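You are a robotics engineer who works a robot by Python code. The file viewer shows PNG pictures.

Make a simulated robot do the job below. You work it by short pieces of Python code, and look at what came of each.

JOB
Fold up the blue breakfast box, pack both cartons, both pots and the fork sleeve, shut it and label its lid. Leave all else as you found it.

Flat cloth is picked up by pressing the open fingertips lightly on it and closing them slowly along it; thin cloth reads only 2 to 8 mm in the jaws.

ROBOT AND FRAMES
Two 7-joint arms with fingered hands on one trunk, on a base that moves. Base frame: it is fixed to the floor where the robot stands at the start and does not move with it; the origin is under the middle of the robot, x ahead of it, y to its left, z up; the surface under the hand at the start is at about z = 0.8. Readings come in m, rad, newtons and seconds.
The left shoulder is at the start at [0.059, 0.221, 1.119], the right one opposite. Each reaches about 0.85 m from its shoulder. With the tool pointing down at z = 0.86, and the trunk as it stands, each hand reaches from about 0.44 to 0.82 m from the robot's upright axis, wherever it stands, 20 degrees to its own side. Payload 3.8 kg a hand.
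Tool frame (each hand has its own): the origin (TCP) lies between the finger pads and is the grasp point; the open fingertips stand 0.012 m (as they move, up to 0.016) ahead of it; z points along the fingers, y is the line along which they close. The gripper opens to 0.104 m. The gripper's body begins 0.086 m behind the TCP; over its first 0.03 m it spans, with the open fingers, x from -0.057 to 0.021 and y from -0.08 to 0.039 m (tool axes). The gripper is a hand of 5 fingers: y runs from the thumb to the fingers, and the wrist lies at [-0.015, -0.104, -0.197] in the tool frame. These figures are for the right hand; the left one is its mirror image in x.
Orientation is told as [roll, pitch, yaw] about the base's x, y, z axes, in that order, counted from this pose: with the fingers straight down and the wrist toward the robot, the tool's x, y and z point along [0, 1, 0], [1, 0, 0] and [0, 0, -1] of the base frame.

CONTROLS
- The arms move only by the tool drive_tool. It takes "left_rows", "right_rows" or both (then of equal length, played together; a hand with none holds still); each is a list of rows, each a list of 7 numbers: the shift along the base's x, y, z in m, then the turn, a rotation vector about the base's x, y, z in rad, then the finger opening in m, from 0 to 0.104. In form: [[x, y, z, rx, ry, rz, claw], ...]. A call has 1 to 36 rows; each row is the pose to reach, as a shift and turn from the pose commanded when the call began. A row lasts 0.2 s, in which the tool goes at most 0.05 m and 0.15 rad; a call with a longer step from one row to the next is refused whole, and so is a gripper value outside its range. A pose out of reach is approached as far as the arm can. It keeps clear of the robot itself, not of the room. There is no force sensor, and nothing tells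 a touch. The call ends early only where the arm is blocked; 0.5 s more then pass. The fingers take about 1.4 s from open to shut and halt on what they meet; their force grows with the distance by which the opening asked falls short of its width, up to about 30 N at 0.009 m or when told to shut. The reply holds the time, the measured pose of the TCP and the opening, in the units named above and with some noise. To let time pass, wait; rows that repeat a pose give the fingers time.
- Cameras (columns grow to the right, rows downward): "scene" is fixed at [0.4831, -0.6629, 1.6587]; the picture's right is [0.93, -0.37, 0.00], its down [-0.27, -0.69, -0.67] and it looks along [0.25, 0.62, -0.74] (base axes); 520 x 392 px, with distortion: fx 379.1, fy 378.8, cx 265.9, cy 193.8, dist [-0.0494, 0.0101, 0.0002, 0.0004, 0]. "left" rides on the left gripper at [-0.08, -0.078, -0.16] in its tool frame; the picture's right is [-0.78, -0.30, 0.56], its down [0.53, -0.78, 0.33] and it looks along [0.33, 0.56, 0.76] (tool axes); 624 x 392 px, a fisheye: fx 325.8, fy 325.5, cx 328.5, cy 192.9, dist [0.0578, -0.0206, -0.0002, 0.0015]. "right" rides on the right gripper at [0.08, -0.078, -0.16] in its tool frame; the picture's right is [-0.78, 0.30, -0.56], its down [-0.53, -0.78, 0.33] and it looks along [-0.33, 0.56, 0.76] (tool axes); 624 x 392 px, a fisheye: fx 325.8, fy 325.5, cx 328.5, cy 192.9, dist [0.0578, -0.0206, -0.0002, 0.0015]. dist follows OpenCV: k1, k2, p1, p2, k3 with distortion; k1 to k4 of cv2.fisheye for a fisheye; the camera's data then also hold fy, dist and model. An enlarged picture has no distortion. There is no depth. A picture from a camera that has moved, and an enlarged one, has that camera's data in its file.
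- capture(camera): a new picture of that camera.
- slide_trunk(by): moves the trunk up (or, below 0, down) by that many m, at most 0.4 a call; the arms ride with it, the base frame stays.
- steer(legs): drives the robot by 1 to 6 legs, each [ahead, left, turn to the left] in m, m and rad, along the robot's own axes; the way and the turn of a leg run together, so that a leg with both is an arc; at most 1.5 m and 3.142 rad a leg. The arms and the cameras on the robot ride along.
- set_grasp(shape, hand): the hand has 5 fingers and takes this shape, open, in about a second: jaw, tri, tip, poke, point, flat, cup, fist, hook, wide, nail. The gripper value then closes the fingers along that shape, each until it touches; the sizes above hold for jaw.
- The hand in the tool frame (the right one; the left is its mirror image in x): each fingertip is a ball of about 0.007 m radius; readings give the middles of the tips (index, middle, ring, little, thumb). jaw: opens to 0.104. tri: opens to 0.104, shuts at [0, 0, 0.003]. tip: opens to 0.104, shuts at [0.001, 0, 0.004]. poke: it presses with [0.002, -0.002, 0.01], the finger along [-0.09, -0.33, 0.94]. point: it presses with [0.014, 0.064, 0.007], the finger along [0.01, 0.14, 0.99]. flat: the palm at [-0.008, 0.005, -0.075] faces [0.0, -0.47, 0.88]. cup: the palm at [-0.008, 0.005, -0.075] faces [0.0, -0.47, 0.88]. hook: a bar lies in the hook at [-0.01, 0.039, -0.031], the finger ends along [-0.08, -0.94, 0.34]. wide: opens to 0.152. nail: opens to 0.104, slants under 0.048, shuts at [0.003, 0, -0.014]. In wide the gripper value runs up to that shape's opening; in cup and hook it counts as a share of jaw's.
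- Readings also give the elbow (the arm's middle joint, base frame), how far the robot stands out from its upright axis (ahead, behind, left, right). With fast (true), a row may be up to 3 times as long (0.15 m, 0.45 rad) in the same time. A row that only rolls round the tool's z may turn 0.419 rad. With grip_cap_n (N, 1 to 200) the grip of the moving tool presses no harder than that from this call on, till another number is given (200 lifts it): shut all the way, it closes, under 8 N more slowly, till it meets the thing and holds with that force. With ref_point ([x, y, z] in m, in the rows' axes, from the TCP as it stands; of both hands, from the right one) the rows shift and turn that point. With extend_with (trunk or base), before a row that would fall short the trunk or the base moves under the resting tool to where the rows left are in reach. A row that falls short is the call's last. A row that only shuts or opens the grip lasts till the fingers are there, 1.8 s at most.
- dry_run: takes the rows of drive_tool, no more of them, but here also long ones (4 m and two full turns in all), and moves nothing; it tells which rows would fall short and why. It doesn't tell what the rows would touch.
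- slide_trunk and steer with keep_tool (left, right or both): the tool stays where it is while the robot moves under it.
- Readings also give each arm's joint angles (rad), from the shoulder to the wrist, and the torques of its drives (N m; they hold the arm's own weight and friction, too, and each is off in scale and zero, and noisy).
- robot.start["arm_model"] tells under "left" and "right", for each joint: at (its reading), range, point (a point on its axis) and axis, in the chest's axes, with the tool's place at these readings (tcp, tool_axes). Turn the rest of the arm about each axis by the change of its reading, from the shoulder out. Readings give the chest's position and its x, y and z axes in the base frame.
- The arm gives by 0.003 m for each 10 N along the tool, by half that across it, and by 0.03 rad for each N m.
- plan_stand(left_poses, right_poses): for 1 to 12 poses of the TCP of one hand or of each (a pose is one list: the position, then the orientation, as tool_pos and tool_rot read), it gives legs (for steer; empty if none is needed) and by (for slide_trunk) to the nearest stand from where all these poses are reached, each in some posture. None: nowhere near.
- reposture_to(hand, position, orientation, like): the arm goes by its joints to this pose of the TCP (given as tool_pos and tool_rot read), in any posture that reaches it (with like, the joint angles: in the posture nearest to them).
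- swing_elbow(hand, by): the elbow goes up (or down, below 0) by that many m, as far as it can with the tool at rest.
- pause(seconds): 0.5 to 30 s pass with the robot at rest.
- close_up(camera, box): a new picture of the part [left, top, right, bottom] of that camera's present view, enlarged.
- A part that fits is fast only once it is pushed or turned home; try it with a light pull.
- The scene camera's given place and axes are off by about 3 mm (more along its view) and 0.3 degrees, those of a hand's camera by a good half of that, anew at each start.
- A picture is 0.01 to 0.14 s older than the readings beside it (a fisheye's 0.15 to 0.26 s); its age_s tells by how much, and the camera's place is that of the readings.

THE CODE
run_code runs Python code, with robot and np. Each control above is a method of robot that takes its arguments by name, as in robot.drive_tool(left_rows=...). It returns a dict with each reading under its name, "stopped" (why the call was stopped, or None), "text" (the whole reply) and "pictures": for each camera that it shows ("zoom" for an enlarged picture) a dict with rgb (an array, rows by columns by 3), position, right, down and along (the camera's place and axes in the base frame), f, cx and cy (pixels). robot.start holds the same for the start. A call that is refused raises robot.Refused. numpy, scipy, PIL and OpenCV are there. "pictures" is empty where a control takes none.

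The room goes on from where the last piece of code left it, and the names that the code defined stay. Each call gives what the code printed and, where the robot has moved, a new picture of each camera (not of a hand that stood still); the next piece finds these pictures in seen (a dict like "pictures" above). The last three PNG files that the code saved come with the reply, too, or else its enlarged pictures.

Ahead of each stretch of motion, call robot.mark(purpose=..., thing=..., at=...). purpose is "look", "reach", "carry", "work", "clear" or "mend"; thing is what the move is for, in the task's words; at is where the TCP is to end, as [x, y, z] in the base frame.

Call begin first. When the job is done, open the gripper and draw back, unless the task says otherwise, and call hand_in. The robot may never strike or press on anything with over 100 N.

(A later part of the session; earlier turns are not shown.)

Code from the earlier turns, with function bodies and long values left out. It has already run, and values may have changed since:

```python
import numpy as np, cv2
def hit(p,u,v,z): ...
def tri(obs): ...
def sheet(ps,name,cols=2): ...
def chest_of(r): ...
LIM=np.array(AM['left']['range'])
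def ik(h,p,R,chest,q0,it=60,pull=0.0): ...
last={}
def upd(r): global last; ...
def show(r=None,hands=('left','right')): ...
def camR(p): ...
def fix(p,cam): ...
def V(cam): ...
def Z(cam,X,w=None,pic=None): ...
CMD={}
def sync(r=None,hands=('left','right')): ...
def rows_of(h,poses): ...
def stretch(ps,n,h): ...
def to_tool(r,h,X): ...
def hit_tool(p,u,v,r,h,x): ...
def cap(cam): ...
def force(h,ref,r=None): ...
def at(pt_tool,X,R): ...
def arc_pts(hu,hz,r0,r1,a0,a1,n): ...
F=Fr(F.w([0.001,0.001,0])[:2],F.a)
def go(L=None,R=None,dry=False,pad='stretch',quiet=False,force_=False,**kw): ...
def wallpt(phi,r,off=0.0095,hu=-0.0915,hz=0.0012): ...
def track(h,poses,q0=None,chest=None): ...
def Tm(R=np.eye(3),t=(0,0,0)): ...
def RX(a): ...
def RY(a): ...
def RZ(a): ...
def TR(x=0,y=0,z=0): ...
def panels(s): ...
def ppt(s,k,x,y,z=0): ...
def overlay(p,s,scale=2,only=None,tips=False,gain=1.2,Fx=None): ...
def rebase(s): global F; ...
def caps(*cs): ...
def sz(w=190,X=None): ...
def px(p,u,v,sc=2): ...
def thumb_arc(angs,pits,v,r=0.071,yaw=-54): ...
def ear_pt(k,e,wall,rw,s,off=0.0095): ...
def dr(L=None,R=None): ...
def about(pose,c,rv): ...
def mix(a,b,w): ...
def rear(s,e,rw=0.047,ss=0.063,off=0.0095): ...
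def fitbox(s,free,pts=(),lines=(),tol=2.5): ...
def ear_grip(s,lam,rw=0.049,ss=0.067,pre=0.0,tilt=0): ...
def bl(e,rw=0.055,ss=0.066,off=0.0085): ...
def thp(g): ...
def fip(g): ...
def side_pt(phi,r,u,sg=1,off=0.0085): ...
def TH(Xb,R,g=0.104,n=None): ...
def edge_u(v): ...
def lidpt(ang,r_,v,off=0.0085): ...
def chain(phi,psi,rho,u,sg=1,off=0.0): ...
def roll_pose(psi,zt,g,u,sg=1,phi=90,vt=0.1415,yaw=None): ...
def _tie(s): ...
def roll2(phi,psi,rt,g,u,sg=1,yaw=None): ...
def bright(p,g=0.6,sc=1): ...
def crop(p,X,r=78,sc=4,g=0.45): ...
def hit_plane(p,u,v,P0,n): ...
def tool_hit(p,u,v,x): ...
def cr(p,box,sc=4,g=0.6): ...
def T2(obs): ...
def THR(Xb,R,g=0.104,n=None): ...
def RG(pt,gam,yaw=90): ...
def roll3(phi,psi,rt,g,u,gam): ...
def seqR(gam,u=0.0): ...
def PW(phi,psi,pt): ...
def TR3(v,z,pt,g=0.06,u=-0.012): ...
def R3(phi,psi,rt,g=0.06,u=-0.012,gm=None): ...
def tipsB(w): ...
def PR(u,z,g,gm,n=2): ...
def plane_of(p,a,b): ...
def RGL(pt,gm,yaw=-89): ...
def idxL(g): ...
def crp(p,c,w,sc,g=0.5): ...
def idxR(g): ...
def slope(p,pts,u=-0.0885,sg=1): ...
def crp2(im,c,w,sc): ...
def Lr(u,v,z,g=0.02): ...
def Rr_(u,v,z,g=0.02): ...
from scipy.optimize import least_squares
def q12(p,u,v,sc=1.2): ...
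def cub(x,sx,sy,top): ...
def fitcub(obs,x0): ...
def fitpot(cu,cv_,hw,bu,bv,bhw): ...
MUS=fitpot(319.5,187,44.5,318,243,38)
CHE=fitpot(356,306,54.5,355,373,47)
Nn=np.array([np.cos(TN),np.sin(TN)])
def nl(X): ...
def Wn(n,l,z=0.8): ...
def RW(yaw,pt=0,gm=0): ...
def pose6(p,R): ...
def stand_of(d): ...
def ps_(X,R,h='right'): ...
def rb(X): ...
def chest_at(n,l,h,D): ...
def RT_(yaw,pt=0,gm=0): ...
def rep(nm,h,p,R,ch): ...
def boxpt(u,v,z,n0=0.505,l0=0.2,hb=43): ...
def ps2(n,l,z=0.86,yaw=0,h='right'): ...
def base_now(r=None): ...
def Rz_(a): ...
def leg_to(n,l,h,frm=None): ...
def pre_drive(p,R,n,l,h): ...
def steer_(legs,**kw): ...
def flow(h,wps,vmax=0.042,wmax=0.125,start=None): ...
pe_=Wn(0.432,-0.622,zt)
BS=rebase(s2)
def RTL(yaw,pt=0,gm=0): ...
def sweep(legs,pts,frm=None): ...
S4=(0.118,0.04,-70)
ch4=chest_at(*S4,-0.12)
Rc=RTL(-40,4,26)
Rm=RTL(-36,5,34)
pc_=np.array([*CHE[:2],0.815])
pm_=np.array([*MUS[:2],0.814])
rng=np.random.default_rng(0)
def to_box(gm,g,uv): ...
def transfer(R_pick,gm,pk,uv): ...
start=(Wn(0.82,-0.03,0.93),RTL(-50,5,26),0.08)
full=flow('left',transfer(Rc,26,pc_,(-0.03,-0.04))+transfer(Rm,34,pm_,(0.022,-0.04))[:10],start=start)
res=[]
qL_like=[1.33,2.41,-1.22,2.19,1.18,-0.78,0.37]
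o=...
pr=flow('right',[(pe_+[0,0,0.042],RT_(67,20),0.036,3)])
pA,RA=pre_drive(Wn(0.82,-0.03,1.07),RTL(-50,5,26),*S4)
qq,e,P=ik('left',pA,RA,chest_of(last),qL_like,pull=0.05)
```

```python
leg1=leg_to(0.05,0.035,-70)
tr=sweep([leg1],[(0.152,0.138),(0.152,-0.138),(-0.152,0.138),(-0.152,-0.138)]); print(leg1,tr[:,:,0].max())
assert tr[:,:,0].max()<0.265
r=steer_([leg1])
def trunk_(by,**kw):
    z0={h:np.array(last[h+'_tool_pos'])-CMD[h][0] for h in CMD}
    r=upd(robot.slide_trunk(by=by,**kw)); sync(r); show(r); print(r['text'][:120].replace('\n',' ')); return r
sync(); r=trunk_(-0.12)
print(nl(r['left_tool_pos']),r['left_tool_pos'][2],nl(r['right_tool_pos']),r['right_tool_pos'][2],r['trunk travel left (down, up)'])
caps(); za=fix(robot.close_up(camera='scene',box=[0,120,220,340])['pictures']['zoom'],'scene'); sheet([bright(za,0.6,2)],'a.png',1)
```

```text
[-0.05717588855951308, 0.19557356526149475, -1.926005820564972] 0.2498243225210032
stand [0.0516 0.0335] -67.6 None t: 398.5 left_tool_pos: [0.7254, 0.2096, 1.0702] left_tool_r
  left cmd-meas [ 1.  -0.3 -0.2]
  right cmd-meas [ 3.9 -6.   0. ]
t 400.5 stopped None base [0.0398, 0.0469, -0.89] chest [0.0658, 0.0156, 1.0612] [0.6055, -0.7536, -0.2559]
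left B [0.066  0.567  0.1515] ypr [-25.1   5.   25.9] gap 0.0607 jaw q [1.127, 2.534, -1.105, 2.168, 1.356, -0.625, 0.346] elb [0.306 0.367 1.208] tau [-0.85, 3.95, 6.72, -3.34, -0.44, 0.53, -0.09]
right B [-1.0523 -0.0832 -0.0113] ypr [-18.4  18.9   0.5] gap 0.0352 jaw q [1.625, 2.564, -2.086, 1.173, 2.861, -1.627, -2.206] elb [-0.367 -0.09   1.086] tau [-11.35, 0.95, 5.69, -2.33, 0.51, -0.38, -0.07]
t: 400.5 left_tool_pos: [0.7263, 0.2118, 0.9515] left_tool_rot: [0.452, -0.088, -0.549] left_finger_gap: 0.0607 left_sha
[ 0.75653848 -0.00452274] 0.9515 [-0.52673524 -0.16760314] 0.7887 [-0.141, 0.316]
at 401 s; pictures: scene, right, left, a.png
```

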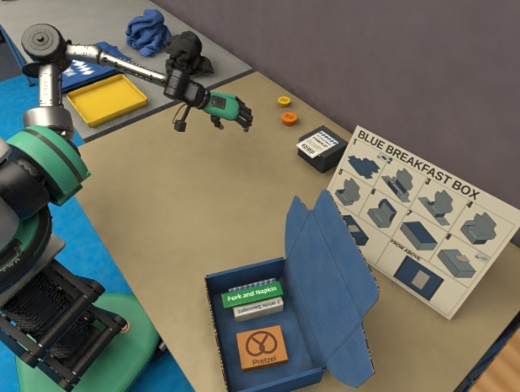

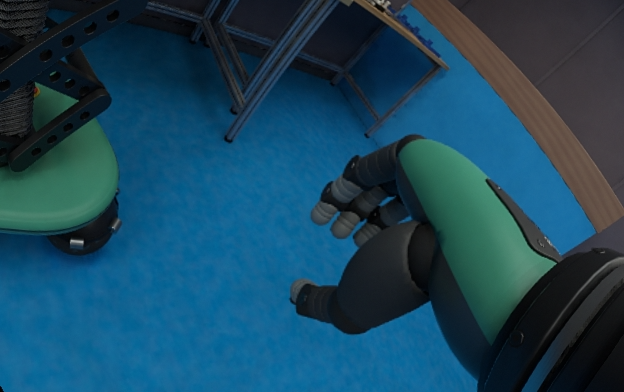

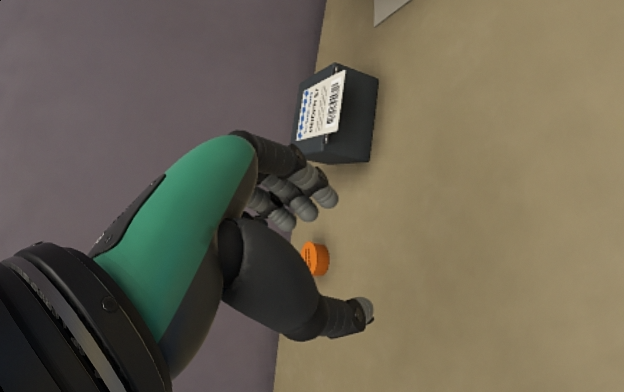

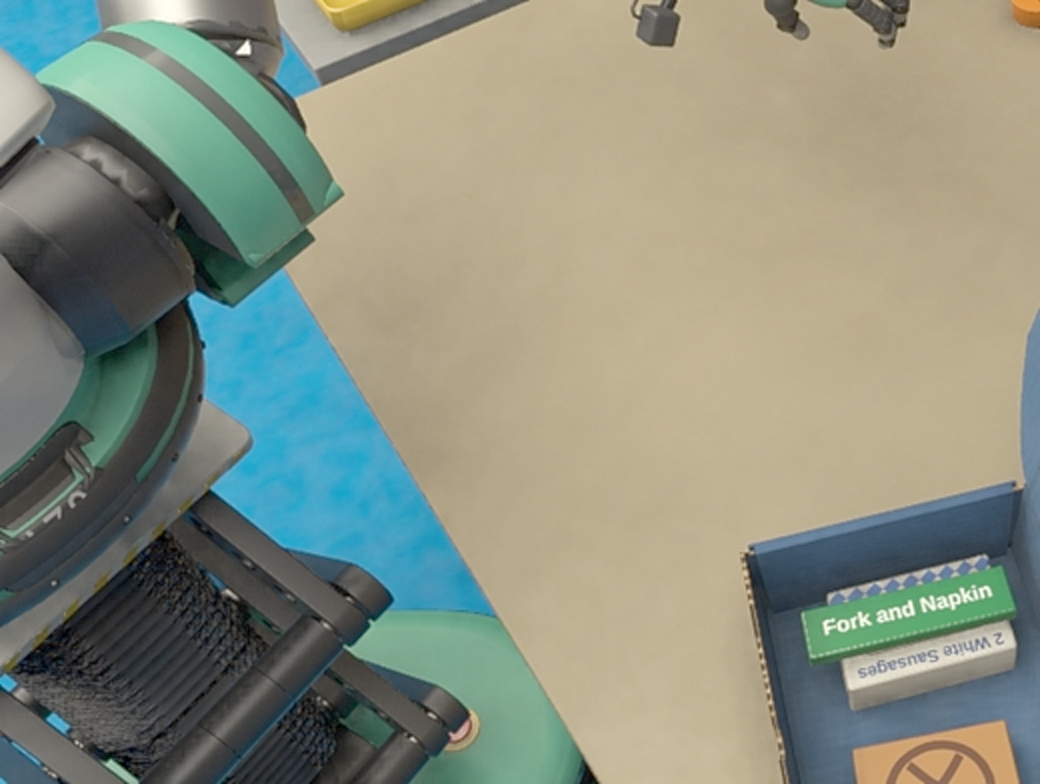

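```python
bx,by_,bh=last['robot x, y, heading']; ny=np.array([-np.sin(bh),np.cos(bh),0]); Pb=np.array([bx,by_,0])
for uv,ys in (((388,592),(0.133,)),((465,722),(0.128,)),((210,492),(0.133,)),((252,440),(0.12,0.14,0.16)),((212,403),(0.12,0.14,0.16)),((340,190),(0.2,0.25))):
    for y_ in ys:
        X=hit_plane(*px(za,*uv),Pb+ny*y_,ny); print(uv,y_,rb(X).round(3),'normal',nl(X)[0].round(3))
zr=fix(robot.close_up(camera='right',box=[0,0,200,260])['pictures']['zoom'],'right'); sheet([bright(zr,0.55)],'a.png',1)
```

```text
(388, 592) 0.133 [0.139 0.133 0.623] normal 0.227
(465, 722) 0.128 [0.132 0.128 0.348] normal 0.22
(210, 492) 0.133 [-0.105  0.133  0.591] normal 0.135
(252, 440) 0.12 [0.117 0.12  0.856] normal 0.207
(252, 440) 0.14 [0.053 0.14  0.783] normal 0.201
(252, 440) 0.16 [-0.011  0.16   0.711] normal 0.195
(212, 403) 0.12 [0.092 0.12  0.885] normal 0.198
(212, 403) 0.14 [0.026 0.14  0.815] normal 0.191
(212, 403) 0.16 [-0.04   0.16   0.745] normal 0.184
(340, 190) 0.2 [0.242 0.2   1.106] normal 0.329
(340, 190) 0.25 [0.145 0.25  1.015] normal 0.338
at 401 s; pictures: a.png
```

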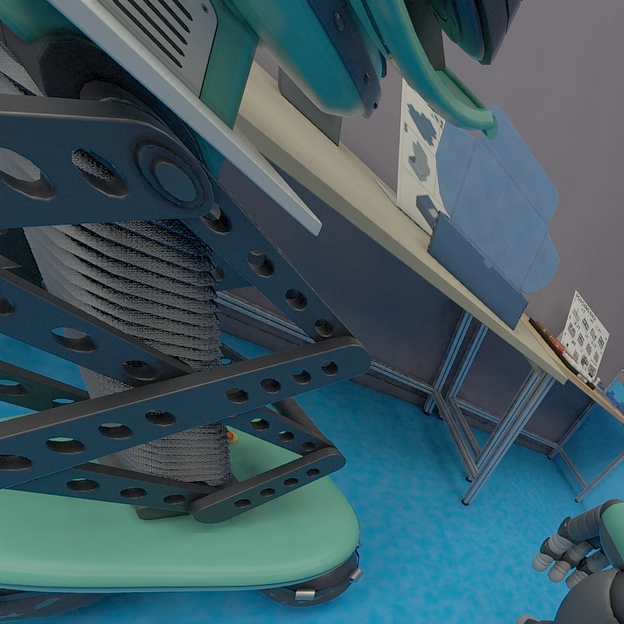

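```python
r=steer_([leg_to(0.114,0.04,-70)]); sync()
show(hands=('left',))
caps(); za=fix(robot.close_up(camera='scene',box=[0,120,220,340])['pictures']['zoom'],'scene'); sheet([bright(za,0.6,2)],'a.png',1)
pre=pc_+[0,0,0.045]-np.r_[Nn,0]*0.015
pl=flow('left',[(Wn(0.94,0.03,0.90),Rc,0.082),(pre,Rc,0.085,3)])
go(L=pl,dry=True); m,em,o=track('left',pl); print(m,em,o[-1][0].round(2),o[-1][2][3].round(2))
```

```text
stand [0.1102 0.0436] -70.2 None t: 402.1 left_tool_pos: [0.7898, 0.2039, 0.9499] left_tool_r
  left cmd-meas [-3.3  2.6  1.6]
  right cmd-meas [-6.2  6.8 -0.2]
t 402.1 stopped None base [0.0931, 0.0733, -0.936] chest [0.1198, 0.0372, 1.0608] [0.573, -0.7784, -0.2565]
left B [0.13   0.5661 0.1499] ypr [-27.6   5.   25.8] gap 0.0607 jaw q [1.126, 2.531, -1.107, 2.168, 1.354, -0.625, 0.349] elb [0.375 0.379 1.209] tau [-0.52, 4.25, 6.82, -3.51, -0.52, 0.5, -0.05]
dry 7 rows: every row is in reach
0.12949311228827742 5.741416379233877e-08 [ 1.25  1.96 -1.36  1.23  1.5  -0.56 -0.12] [0.51 0.36 1.1 ]
at 402 s; pictures: scene, right, left, a.png
```

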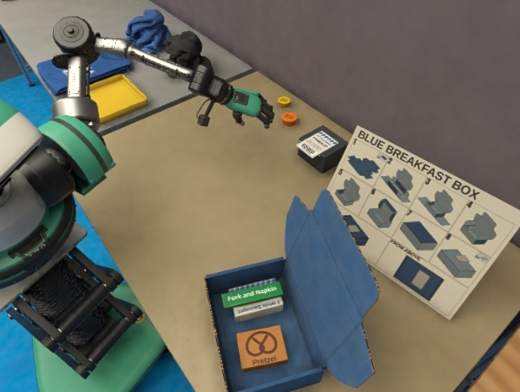

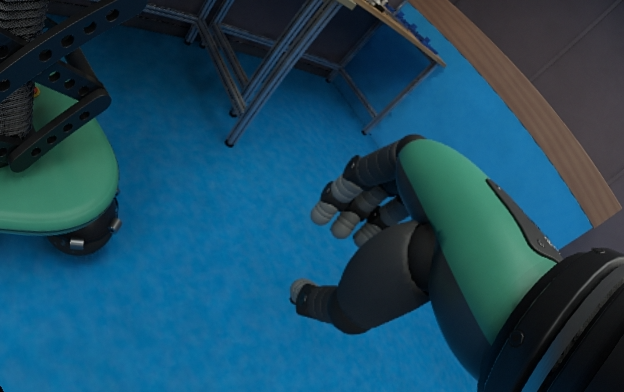

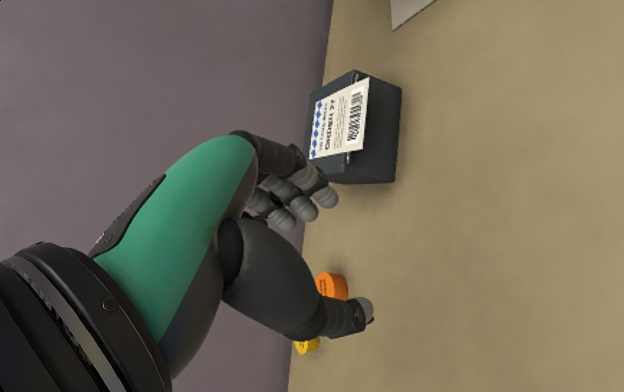

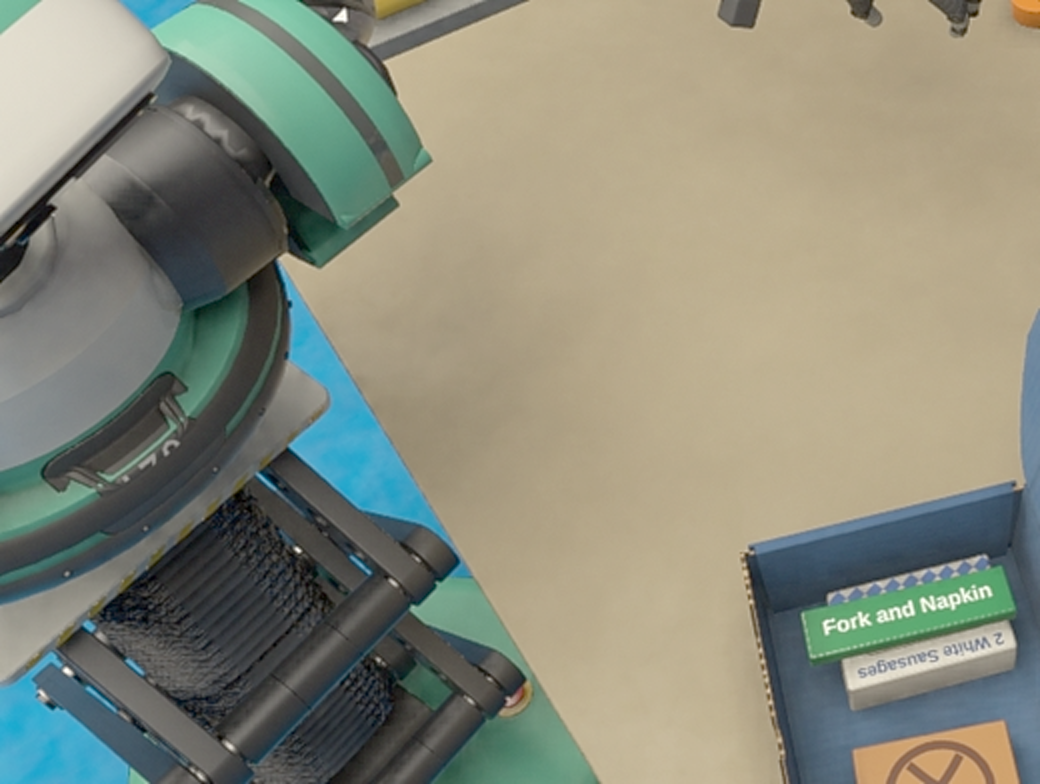

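```python
LAB1=Z('left',[0.97,0.15,0.86],w=130); LAB0=Z('scene',[0.98,0.15,0.86],w=88)
sheet([bright(LAB1,0.8),bright(LAB0,0.8,1.2)],'b.png')
robot.mark(purpose='reach',thing='cheese spread pot',at=pc_.tolist())
r=go(L=pl)
caps(); zq=Z('left',[*CHE[:2],0.82],w=160); sheet([bright(zq,0.8)],'a.png',1)
```

```text
t 404.1 stopped None base [0.0931, 0.0733, -0.936] chest [0.1215, 0.0374, 1.0619] [0.573, -0.7786, -0.2558]
left B [0.2864 0.7265 0.0617] ypr [-17.2   3.9  26. ] gap 0.0858 jaw q [1.216, 1.974, -1.347, 1.241, 1.52, -0.546, -0.112] elb [0.508 0.36  1.109] tau [0.79, 6.46, 7.11, -2.57, -0.32, 0.9, -0.06]
  err left [-1.2 -0.2  1.7] rot [ 0.   0.1 -0.1] tipsB [[0.3329, 0.7089, 0.0591], [0.3369, 0.7231, 0.0656], [0.3405, 0.7348, 0.0775], [0.3416, 0.7426, 0.0976], [0.2394, 0.7425, 0.056]]
at 404 s; pictures: scene, left, b.png, a.png
```

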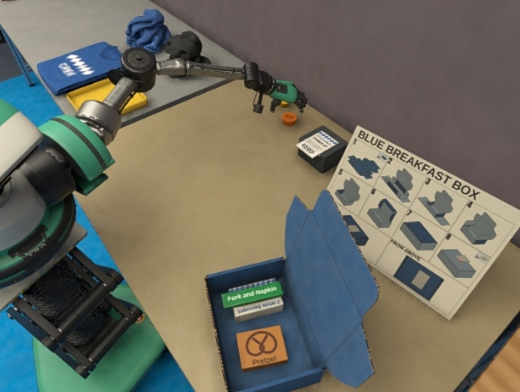

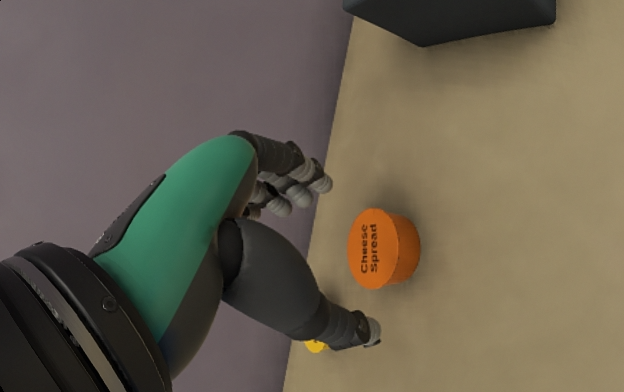

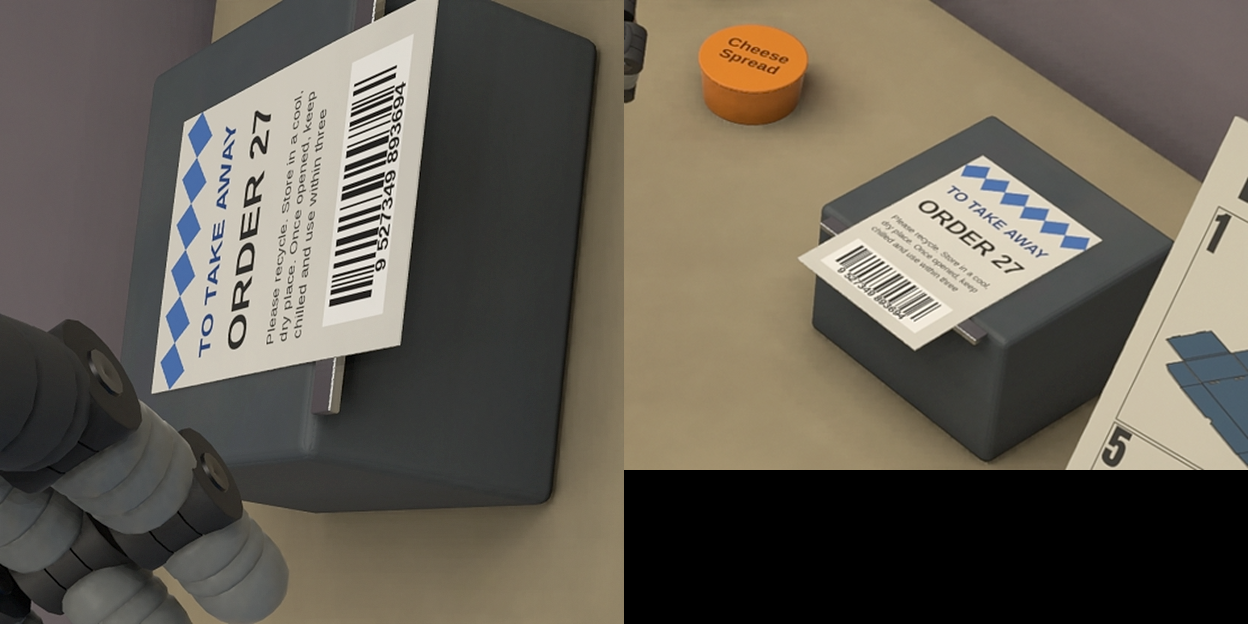

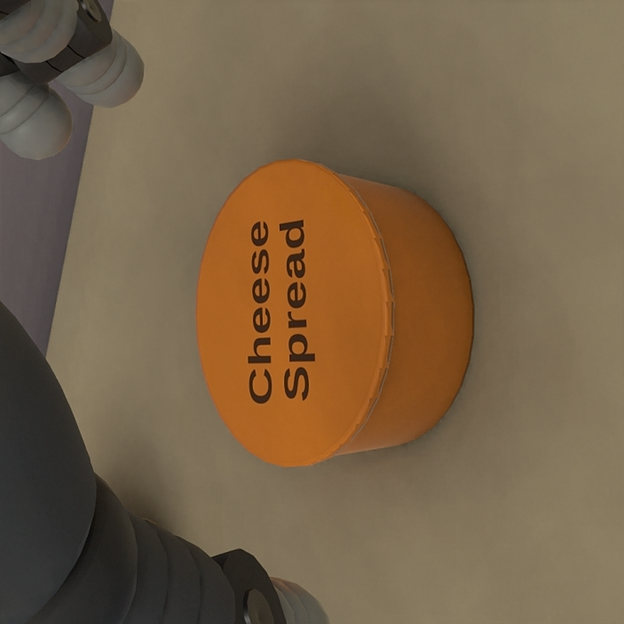

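```python
def fit_circle(p,pts,z):
    Q=np.array([hit(p,u,v,z)[:2] for u,v in pts]); o=least_squares(lambda x:np.linalg.norm(Q-x[:2],axis=1)-x[2],[*Q.mean(0),0.027]); return o.x
o=tri([(zq,292,312),q12(LAB0,129,58)]); print(o)
cc=fit_circle(zq,[(292,159),(196,310),(290,467),(388,310),(228,195),(225,430),(355,425),(355,195)],0.8240); print(cc)
LC=[tri([(LAB1,*a),q12(LAB0,b[0]-624,b[1])]) for a,b in (((401,346),(798,260)),((152,393),(982,154)),((184,121),(1102,240)))]
for o in LC: print(o[0].round(4),nl(o[0]).round(4),o[1])
away=Rc[:,0]*[1,1,0]; away/=np.linalg.norm(away)
pg=np.array([cc[0],cc[1],0.8130])-away*0.002
r=go(L=flow('left',[(pg+[0,0,0.018],Rc,0.082,1.3),(pg+[0,0,-0.001],Rc,0.078,1.8)])+[(pg+[0,0,-0.001],Rc,0.078)])
print(np.array(r['left_tool_pos'])-pg)
```

```text
(array([0.97940955, 0.35273606, 0.82093483]), array([0.0007, 0.0007]))
[0.97840696 0.35144965 0.02857273]
[0.9076 0.1478 0.8733] [ 0.912  -0.1176] [0. 0.]
[1.0163 0.1813 0.8761] [ 1.0257 -0.1166] [0.0004 0.0004]
[1.0386 0.1077 0.8761] [ 1.0261 -0.1935] [0.0001 0.0001]
t 405.6 stopped None base [0.0931, 0.0733, -0.936] chest [0.1216, 0.0371, 1.0619] [0.5729, -0.7786, -0.256]
left B [0.3013 0.7334 0.0144] ypr [-17.3   4.   26.1] gap 0.0784 jaw q [1.213, 1.864, -1.447, 1.108, 1.58, -0.445, -0.155] elb [0.526 0.34  1.091] tau [0.86, 5.62, 5.55, -2.87, -0.15, 0.21, -0.08]
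  err left [0.6 1.7 2.4] rot [ 0.1 -0.  -0.2] tipsB [[0.3441, 0.7156, 0.0112], [0.3483, 0.7304, 0.0188], [0.3523, 0.7428, 0.0288], [0.3508, 0.7512, 0.0471], [0.2571, 0.7491, 0.0092]]
[0.00082446 0.00161181 0.0014    ]
at 406 s; pictures: scene, left
```

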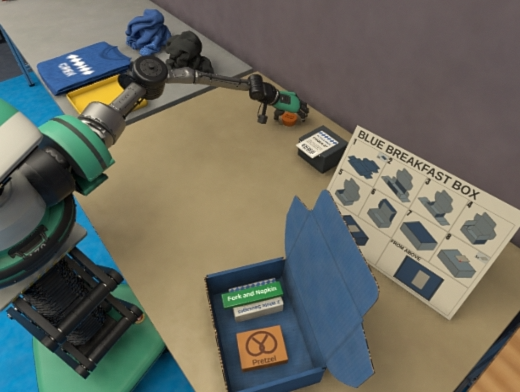

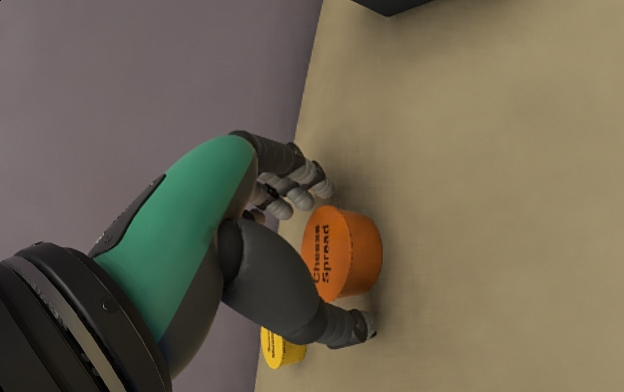

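```python
pg2=CMD['left'][0]+np.array([-0.0005,-0.001,-0.001])
r=go(L=[(pg2,Rc,0.066),(pg2,Rc,0.038)],grip_cap_n=8)
robot.mark(purpose='carry',thing='cheese spread pot',at=F.w([-0.03,-0.04,0.041]).tolist())
r=go(L=flow('left',[(pg2+[0,0,0.015],Rc,0.038,1.2),(pg2+[0,0,0.05]-np.r_[Nn,0]*0.02,Rc,0.038,1.5)]))
caps(); zq=Z('left',np.array(r['left_tool_pos']),w=160); zs2=Z('scene',np.array(r['left_tool_pos']),w=88); sheet([bright(zq,0.8),bright(zs2,0.8,1.2)],'a.png')
```

```text
t 407.3 stopped None base [0.0931, 0.0733, -0.936] chest [0.1214, 0.0373, 1.0619] [0.5731, -0.7785, -0.2558]
left B [0.3004 0.7329 0.0133] ypr [-17.3   4.   26.2] gap 0.0457 jaw q [1.208, 1.869, -1.449, 1.122, 1.567, -0.442, -0.138] elb [0.527 0.344 1.087] tau [1.55, 5.72, 5.53, -2.04, 0.02, 0.67, 0.01]
  err left [0.2 2.2 2.3] rot [ 0.2 -0.1 -0.2] tipsB [[0.3266, 0.7216, 0.0097], [0.3304, 0.7365, 0.0168], [0.3272, 0.7502, 0.0265], [0.3314, 0.7573, 0.0442], [0.2692, 0.746, 0.0089]]
t 408.4 stopped None base [0.093, 0.0733, -0.936] chest [0.1215, 0.0374, 1.0619] [0.5729, -0.7787, -0.2558]
left B [0.2803 0.7246 0.0624] ypr [-17.3   4.2  26.2] gap 0.0445 jaw q [1.196, 2.002, -1.346, 1.286, 1.501, -0.534, -0.07] elb [0.502 0.361 1.115] tau [1.36, 6.12, 7.63, -3.25, -0.23, 0.77, -0.17]
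  err left [-1.5  1.8  1.4] rot [ 0.2 -0.2 -0.2] tipsB [[0.3065, 0.7134, 0.0589], [0.3103, 0.7283, 0.066], [0.3071, 0.742, 0.0757], [0.3112, 0.749, 0.0934], [0.2489, 0.7365, 0.0575]]
at 408 s; pictures: scene, left, a.png
```

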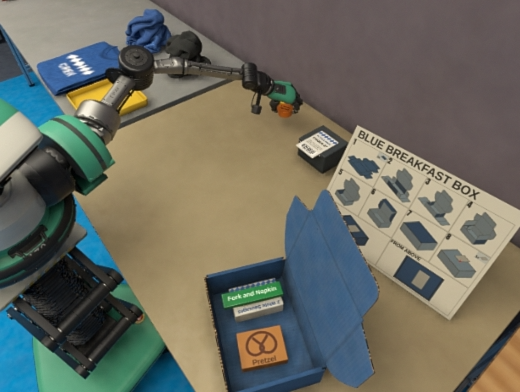

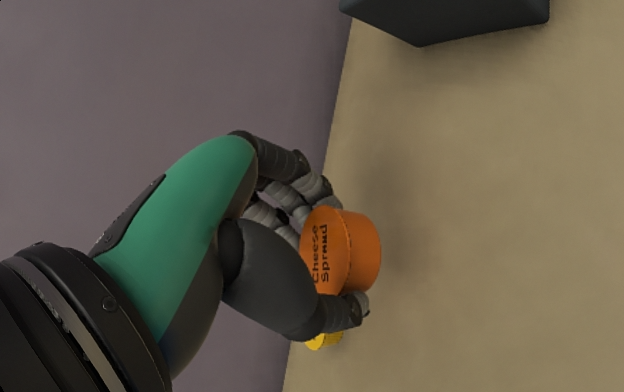

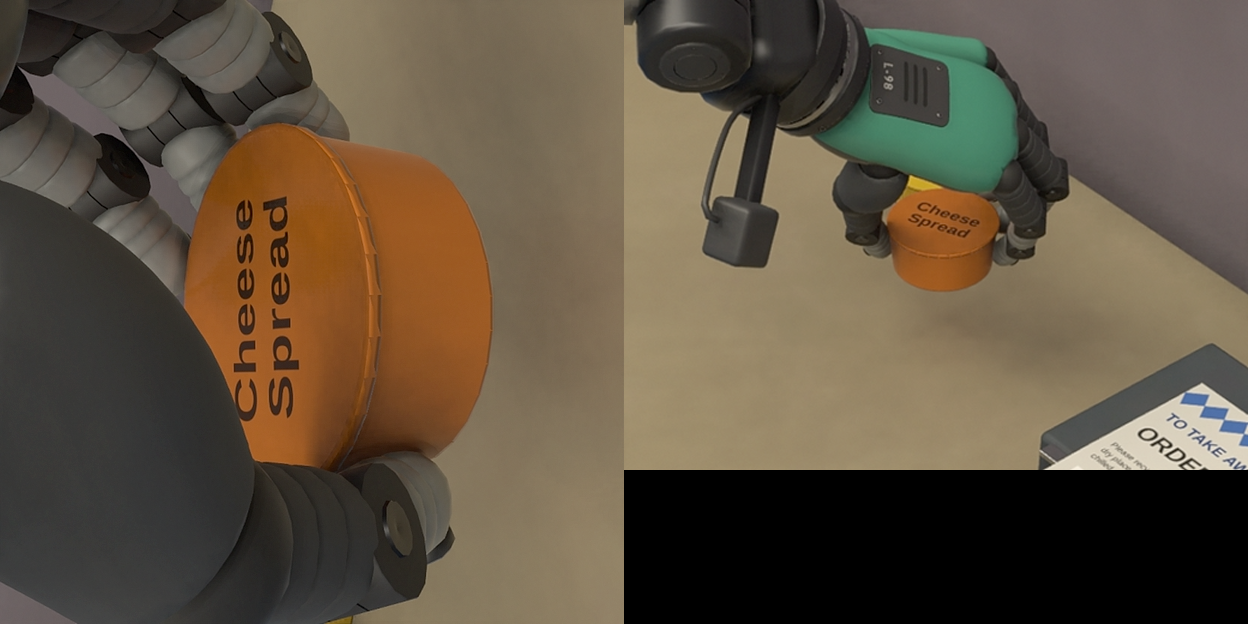

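```python
pz=Z('scene',F.w([0,0,0.04]),w=150); sheet([bright(pz,0.8,2)],'b.png',1)
Rp_=RGL(4,26,-92); g=0.038
pl=flow('left',[(Wn(0.88,-0.02,0.905),RTL(-66,4,26),g),(F.w([0.055,0.37,0.122]),RGL(4,26,-80),g),(F.w([0.005,0.22,0.125]),Rp_,g),(F.w([-0.014,0.03,0.118]),Rp_,g),(F.w([-0.018,-0.022,0.09]),Rp_,g,2)])
m,em,o=track('left',pl); print(len(pl),m,em,min(x[2][3][2] for x in o),o[-1][0].round(2))
r=go(L=pl)
caps(); sheet([overlay(V('left'),BS,gain=1.3,only=['base','f','b','or_','ol','ir','il'])],'a.png',1)
```

```text
21 0.10469775873196285 9.446928178002165e-08 1.0037964302720424 [ 1.57  0.8  -1.21  1.83  0.88 -1.14  0.13]
t 413.2 stopped None base [0.0931, 0.0733, -0.936] chest [0.122, 0.0374, 1.0616] [0.5729, -0.7785, -0.2563]
left B [-0.0159 -0.0201  0.0897] ypr [-91.9   3.8  26.1] gap 0.045 jaw q [1.41, 0.752, -1.019, 1.834, 0.82, -1.225, 0.049] elb [0.596 0.07  0.973] tau [10.23, 0.34, 8.18, 1.76, -0.61, 0.85, -0.12]
  err left [ 2.1  1.9 -0.3] rot [ 0.2 -0.1  0.1] tipsB [[-0.022, -0.0482, 0.0848], [-0.0045, -0.0481, 0.0931], [0.0079, -0.0414, 0.1028], [0.0159, -0.0436, 0.1205], [-0.0124, 0.014, 0.0867]]
at 413 s; pictures: scene, left, b.png, a.png
```

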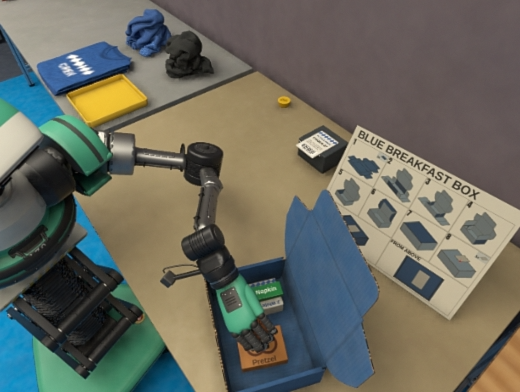

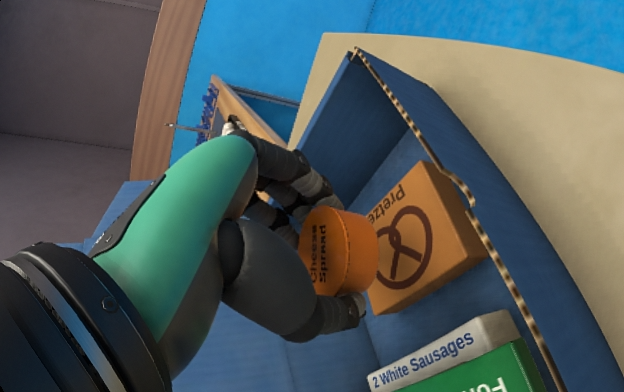

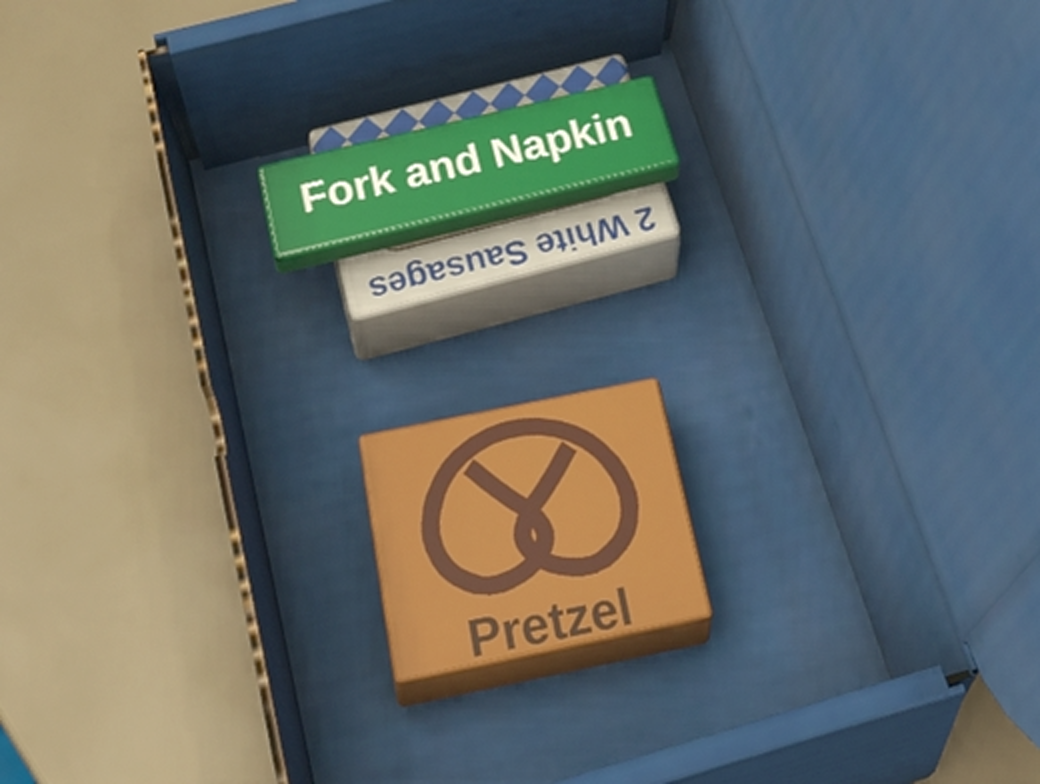

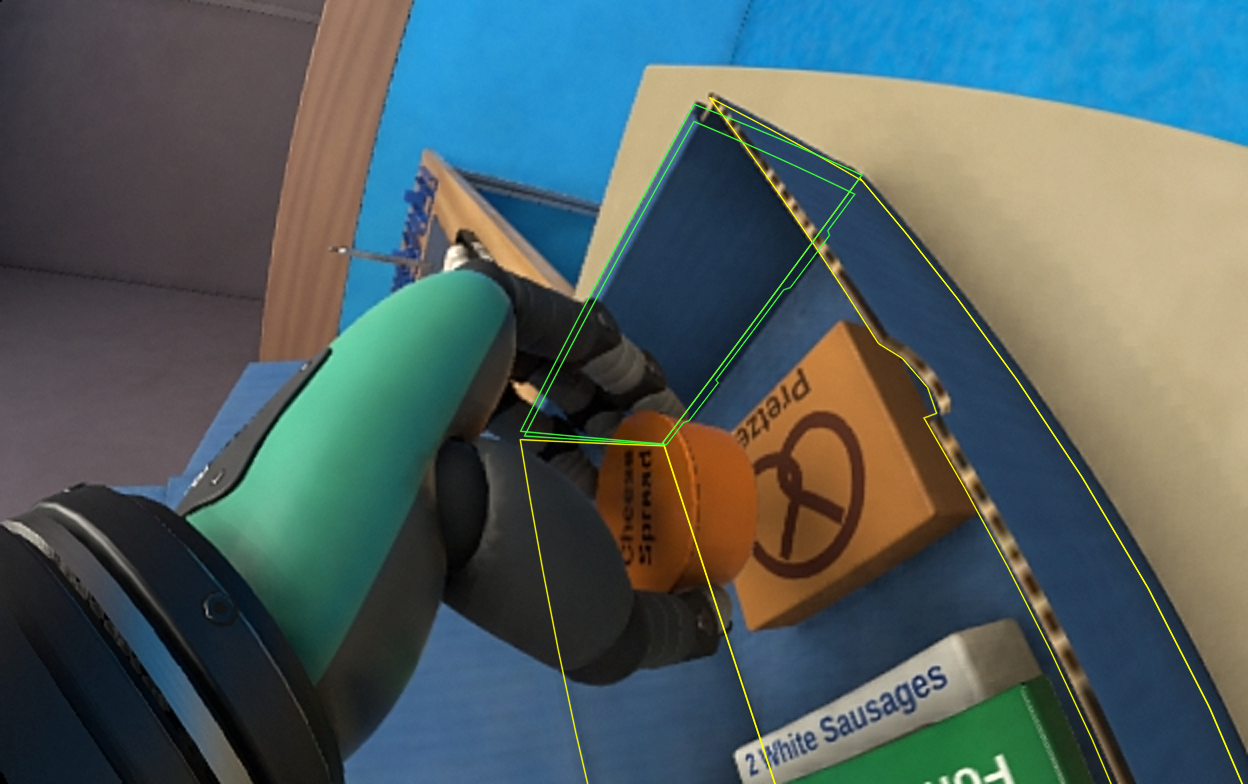

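```python
PQ=np.array([F.b(hit(*px(pz,u,v),0.8275)) for u,v in ((360,436),(659,378),(711,614),(395,684))]); print(PQ.round(4),PQ.mean(0))
print([F.b(hit(*px(V('left'),u,v),0.8275)).round(4) for u,v in ((843,320),(933,511),(752,629))])
pp_=F.w([-0.022,-0.026,0.0398])
Rm=RTL(-36,4,35); pm_=np.array([*MUS[:2],0.814]); prem=pm_+[0,0,0.04]-np.r_[Nn,0]*0.02
back=flow('left',[(pp_+[0,0,0.03],Rp_,0.066,1.3),(F.w([-0.018,0.01,0.112]),Rp_,0.068),(F.w([0.008,0.22,0.122]),Rp_,0.07),(F.w([0.06,0.38,0.118]),RGL(4,28,-78),0.072),(Wn(0.90,0.03,0.895),RTL(-58,4,32),0.075),(Wn(1.02,0.115,0.87),Rm,0.076),(prem,Rm,0.076,2)],start=(pp_,Rp_,0.066))
m,em,o=track('left',back); print(len(back),m,em,min(x[2][3][2] for x in o),o[-1][0].round(2))
q,e,P=ik('left',pm_,Rm,chest_of(last),o[-1][0],pull=0.05); print(q.round(2),e)
r=go(L=flow('left',[(pp_+[0,0,0.015],Rp_,0.038,1.3),(pp_,Rp_,0.038,1.8)])+[(pp_,Rp_,0.038),(pp_,Rp_,0.066)])
robot.mark(purpose='reach',thing='sweet mustard pot',at=pm_.tolist())
r=go(L=back)
caps(); zq=Z('left',[*MUS[:2],0.82],w=160); pz=Z('scene',F.w([0,0,0.04]),w=150); sheet([bright(zq,0.8),bright(pz,0.8,1.2)],'a.png')
```

```text
[[-0.0536  0.0037  0.0275]
 [ 0.0461 -0.0033  0.0275]
 [ 0.0401 -0.0796  0.0275]
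 [-0.0596 -0.074   0.0275]] [-0.0067415 -0.038286   0.0275   ]
[array([-0.0622, -0.0687,  0.0275]), array([-0.0561,  0.0063,  0.0275]), array([0.0403, 0.0003, 0.0275])]
25 0.09825163940301573 1.216881583386465e-07 0.9609677942280722 [ 1.56  1.88 -1.59  0.93  1.42 -0.53 -0.32]
[ 1.6   1.72 -1.8   0.68  1.72 -0.42 -0.51] 1.8674047364232737e-06
t 415.9 stopped None base [0.0931, 0.0733, -0.936] chest [0.1219, 0.0371, 1.0616] [0.5728, -0.7785, -0.2565]
left B [-0.0218 -0.0237  0.0403] ypr [-92.   4.  26.] gap 0.0643 jaw q [1.323, 0.745, -1.058, 1.826, 0.724, -1.141, 0.082] elb [0.592 0.074 0.952] tau [10.26, 0.1, 7.8, 1.92, -0.52, 0.64, -0.1]
  err left [0.2 2.3 0.5] rot [-0. -0. -0.] tipsB [[-0.0269, -0.065, 0.0371], [-0.0109, -0.0637, 0.0439], [0.0027, -0.0634, 0.0555], [0.0099, -0.0617, 0.0716], [-0.0191, 0.017, 0.0346]]
t 421.4 stopped None base [0.0931, 0.0733, -0.936] chest [0.1207, 0.0375, 1.0615] [0.5728, -0.7786, -0.2562]
left B [0.2941 0.8361 0.0546] ypr [-12.9   4.   34.7] gap 0.0734 jaw q [1.299, 1.894, -1.501, 0.942, 1.56, -0.457, -0.297] elb [0.521 0.351 1.087] tau [0.3, 6.33, 6.47, -3.13, -0.27, 0.95, -0.06]
  err left [-3.   2.1  0.6] rot [-0.3  0.1  0.2] tipsB [[0.3369, 0.8234, 0.0505], [0.3399, 0.8374, 0.0612], [0.3414, 0.8489, 0.0736], [0.3394, 0.8536, 0.0913], [0.2492, 0.8478, 0.0487]]
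at 421 s; pictures: scene, left, a.png
```

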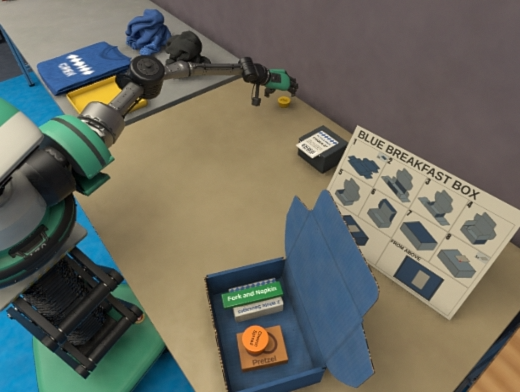

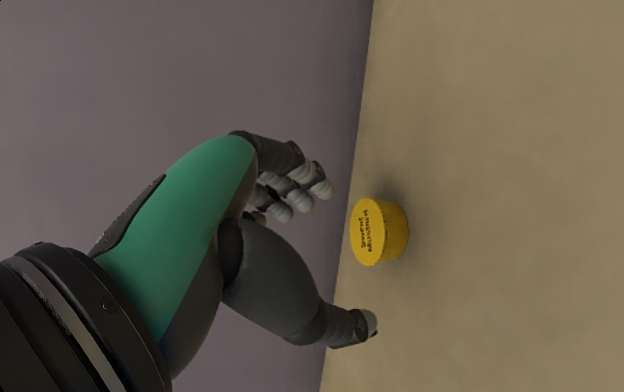

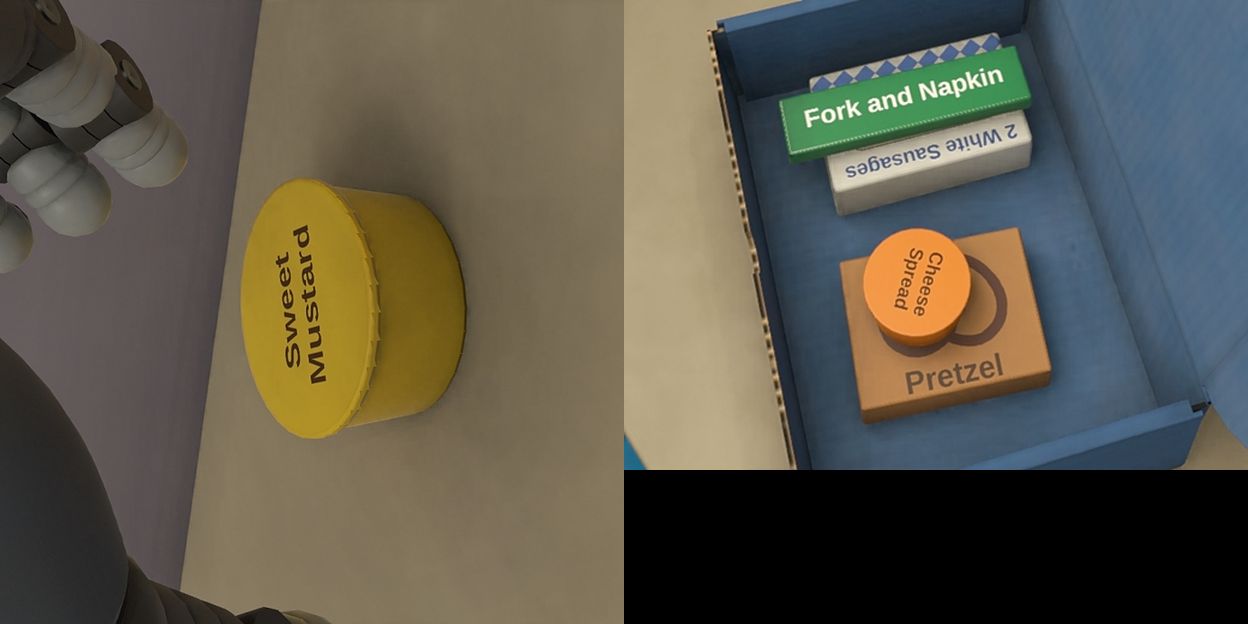

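```python
cm=fit_circle(zq,[(303,178),(241,300),(314,439),(377,310),(262,205),(262,395),(357,400),(350,215)],0.8215); print(cm,MUS)
CHEB=F.b(hit(*q12(pz,917-624,283),0.8515)); print(CHEB)
away=Rm[:,0]*[1,1,0]; away/=np.linalg.norm(away)
pg=np.array([cm[0],cm[1],0.8118])-away*0.0015
r=go(L=flow('left',[(pg+[0,0,0.018],Rm,0.074,1.3),(pg,Rm,0.07,1.8)])+[(pg,Rm,0.07)])
e=np.array(r['left_tool_pos'])-pg; print(e)
pg2=pg-e*[0.7,0.7,0]
r=go(L=[(pg2,Rm,0.06),(pg2,Rm,0.031)],grip_cap_n=8)
robot.mark(purpose='carry',thing='sweet mustard pot',at=F.w([0.024,-0.06,0.04]).tolist())
r=go(L=flow('left',[(pg2+[0,0,0.015],Rm,0.031,1.2),(pg2+[0,0,0.045]-np.r_[Nn,0]*0.025,Rm,0.031,1.5)]))
caps(); zq=Z('left',np.array(r['left_tool_pos']),w=160); zs2=Z('scene',np.array(r['left_tool_pos']),w=88); sheet([bright(zq,0.8),bright(zs2,0.8,1.2)],'a.png')
```

```text
[1.00302232 0.45571201 0.02384218] [1.00460425 0.45737502 0.82126804]
[-0.01784519 -0.02756633  0.0515    ]
t 422.9 stopped None base [0.0931, 0.0733, -0.936] chest [0.1217, 0.0375, 1.063] [0.573, -0.7786, -0.2558]
left B [0.3138 0.8406 0.0141] ypr [-13.   4.  35.] gap 0.0685 jaw q [1.356, 1.724, -1.656, 0.705, 1.785, -0.384, -0.483] elb [0.551 0.325 1.057] tau [1.24, 4.56, 4.66, -3.63, -0.13, 0.75, -0.01]
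  err left [-0.   2.1  2.3] rot [0.  0.  0.1] tipsB [[0.3546, 0.8287, 0.0098], [0.3574, 0.8425, 0.0206], [0.3588, 0.8539, 0.0329], [0.3609, 0.8572, 0.0517], [0.2716, 0.8525, 0.0096]]
[0.00020631 0.00212545 0.0023    ]
t 424.3 stopped None base [0.0931, 0.0733, -0.936] chest [0.1218, 0.0374, 1.063] [0.5729, -0.7787, -0.2559]
left B [0.3145 0.838  0.0128] ypr [-12.9   4.   35. ] gap 0.0415 jaw q [1.353, 1.726, -1.653, 0.712, 1.775, -0.38, -0.471] elb [0.551 0.325 1.057] tau [0.92, 4.88, 4.18, -3.42, -0.2, 0.42, -0.05]
  err left [0.6 1.  1. ] rot [0.  0.  0.2] tipsB [[0.3427, 0.8295, 0.0077], [0.3471, 0.8423, 0.018], [0.342, 0.8549, 0.0307], [0.3439, 0.8598, 0.0488], [0.2908, 0.8462, 0.0092]]
t 425.4 stopped None base [0.093, 0.0734, -0.936] chest [0.1221, 0.0364, 1.0597] [0.5723, -0.7778, -0.2598]
left B [0.2905 0.8286 0.059 ] ypr [-13.    4.1  35.1] gap 0.0409 jaw q [1.309, 1.925, -1.485, 1.005, 1.485, -0.473, -0.23] elb [0.517 0.355 1.088] tau [0.69, 5.86, 6.51, -2.99, -0.26, 0.77, -0.09]
  err left [-0.3  1.3  2.2] rot [ 0.1 -0.1  0.1] tipsB [[0.3176, 0.8192, 0.0539], [0.3224, 0.8329, 0.0641], [0.318, 0.8455, 0.077], [0.3184, 0.8503, 0.0948], [0.2657, 0.836, 0.0556]]
at 425 s; pictures: scene, left, a.png
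```

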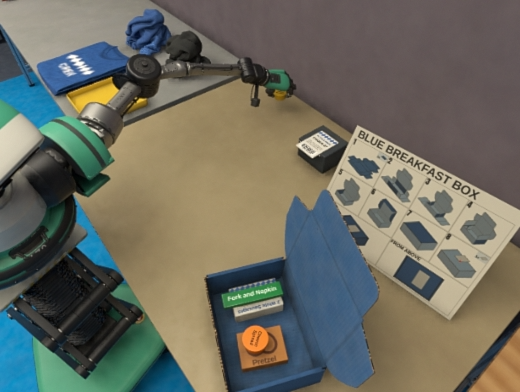

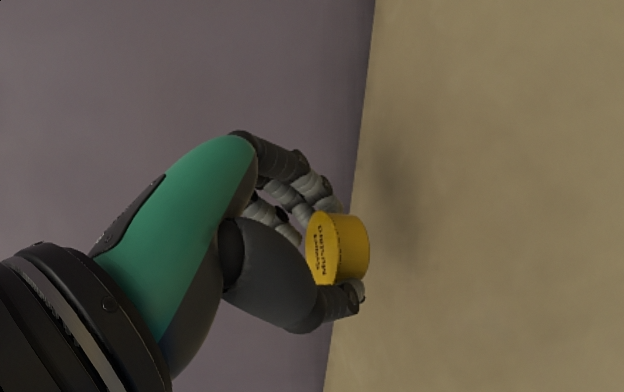

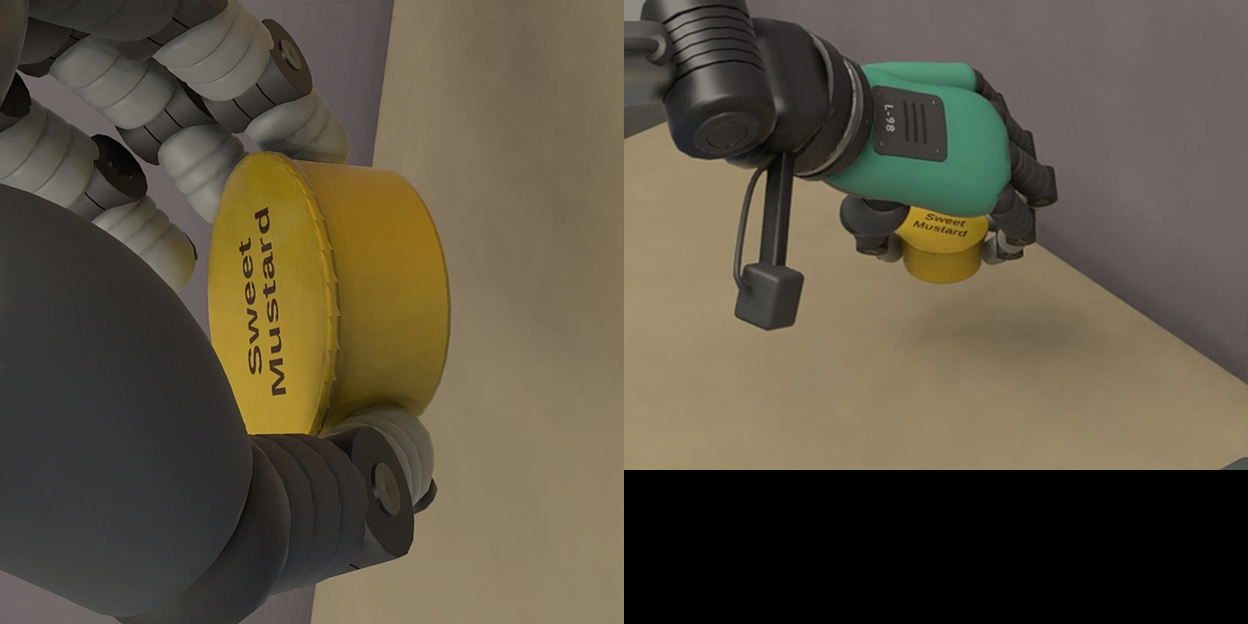

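```python
Rp_=RGL(4,35,-122); g=0.031
pl=flow('left',[(Wn(0.92,0.02,0.905),RTL(-62,4,35),g),(F.w([0.065,0.38,0.122]),RGL(4,35,-84),g),(F.w([0.018,0.21,0.125]),RGL(4,35,-98),g),(F.w([0.018,0.02,0.118]),RGL(4,35,-115),g),(F.w([0.024,-0.058,0.078]),Rp_,g,2.2)])
m,em,o=track('left',pl); print(len(pl),m,em,min(x[2][3][2] for x in o),o[-1][0].round(2))
r=go(L=pl)
caps(); zq=Z('left',np.array(r['left_tool_pos'])-[0,0,0.02],w=220); pz=Z('scene',F.w([0,-0.03,0.04]),w=120); sheet([bright(zq,0.8),bright(pz,0.8,1.2)],'a.png')
```

```text
24 0.06291060558474326 1.4360053331583814e-07 0.9943112054671478 [ 1.53  0.8  -1.19  1.57  1.33 -0.82 -0.77]
t 430.9 stopped None base [0.0931, 0.0734, -0.936] chest [0.1219, 0.0376, 1.0599] [0.5725, -0.7782, -0.2581]
left B [ 0.0238 -0.0558  0.0768] ypr [-121.9    3.9   35.1] gap 0.0407 jaw q [1.417, 0.763, -1.028, 1.574, 1.257, -0.895, -0.796] elb [0.597 0.072 0.972] tau [11.17, 0.6, 8.27, 1.9, -0.13, 1.07, -0.13]
  err left [-0.2  2.2 -1.2] rot [ 0.1 -0.1  0.1] tipsB [[0.0062, -0.0784, 0.0716], [0.0176, -0.0873, 0.0818], [0.0309, -0.0873, 0.0947], [0.0353, -0.0893, 0.1125], [0.0388, -0.0362, 0.0731]]
at 431 s; pictures: scene, left, a.png
```

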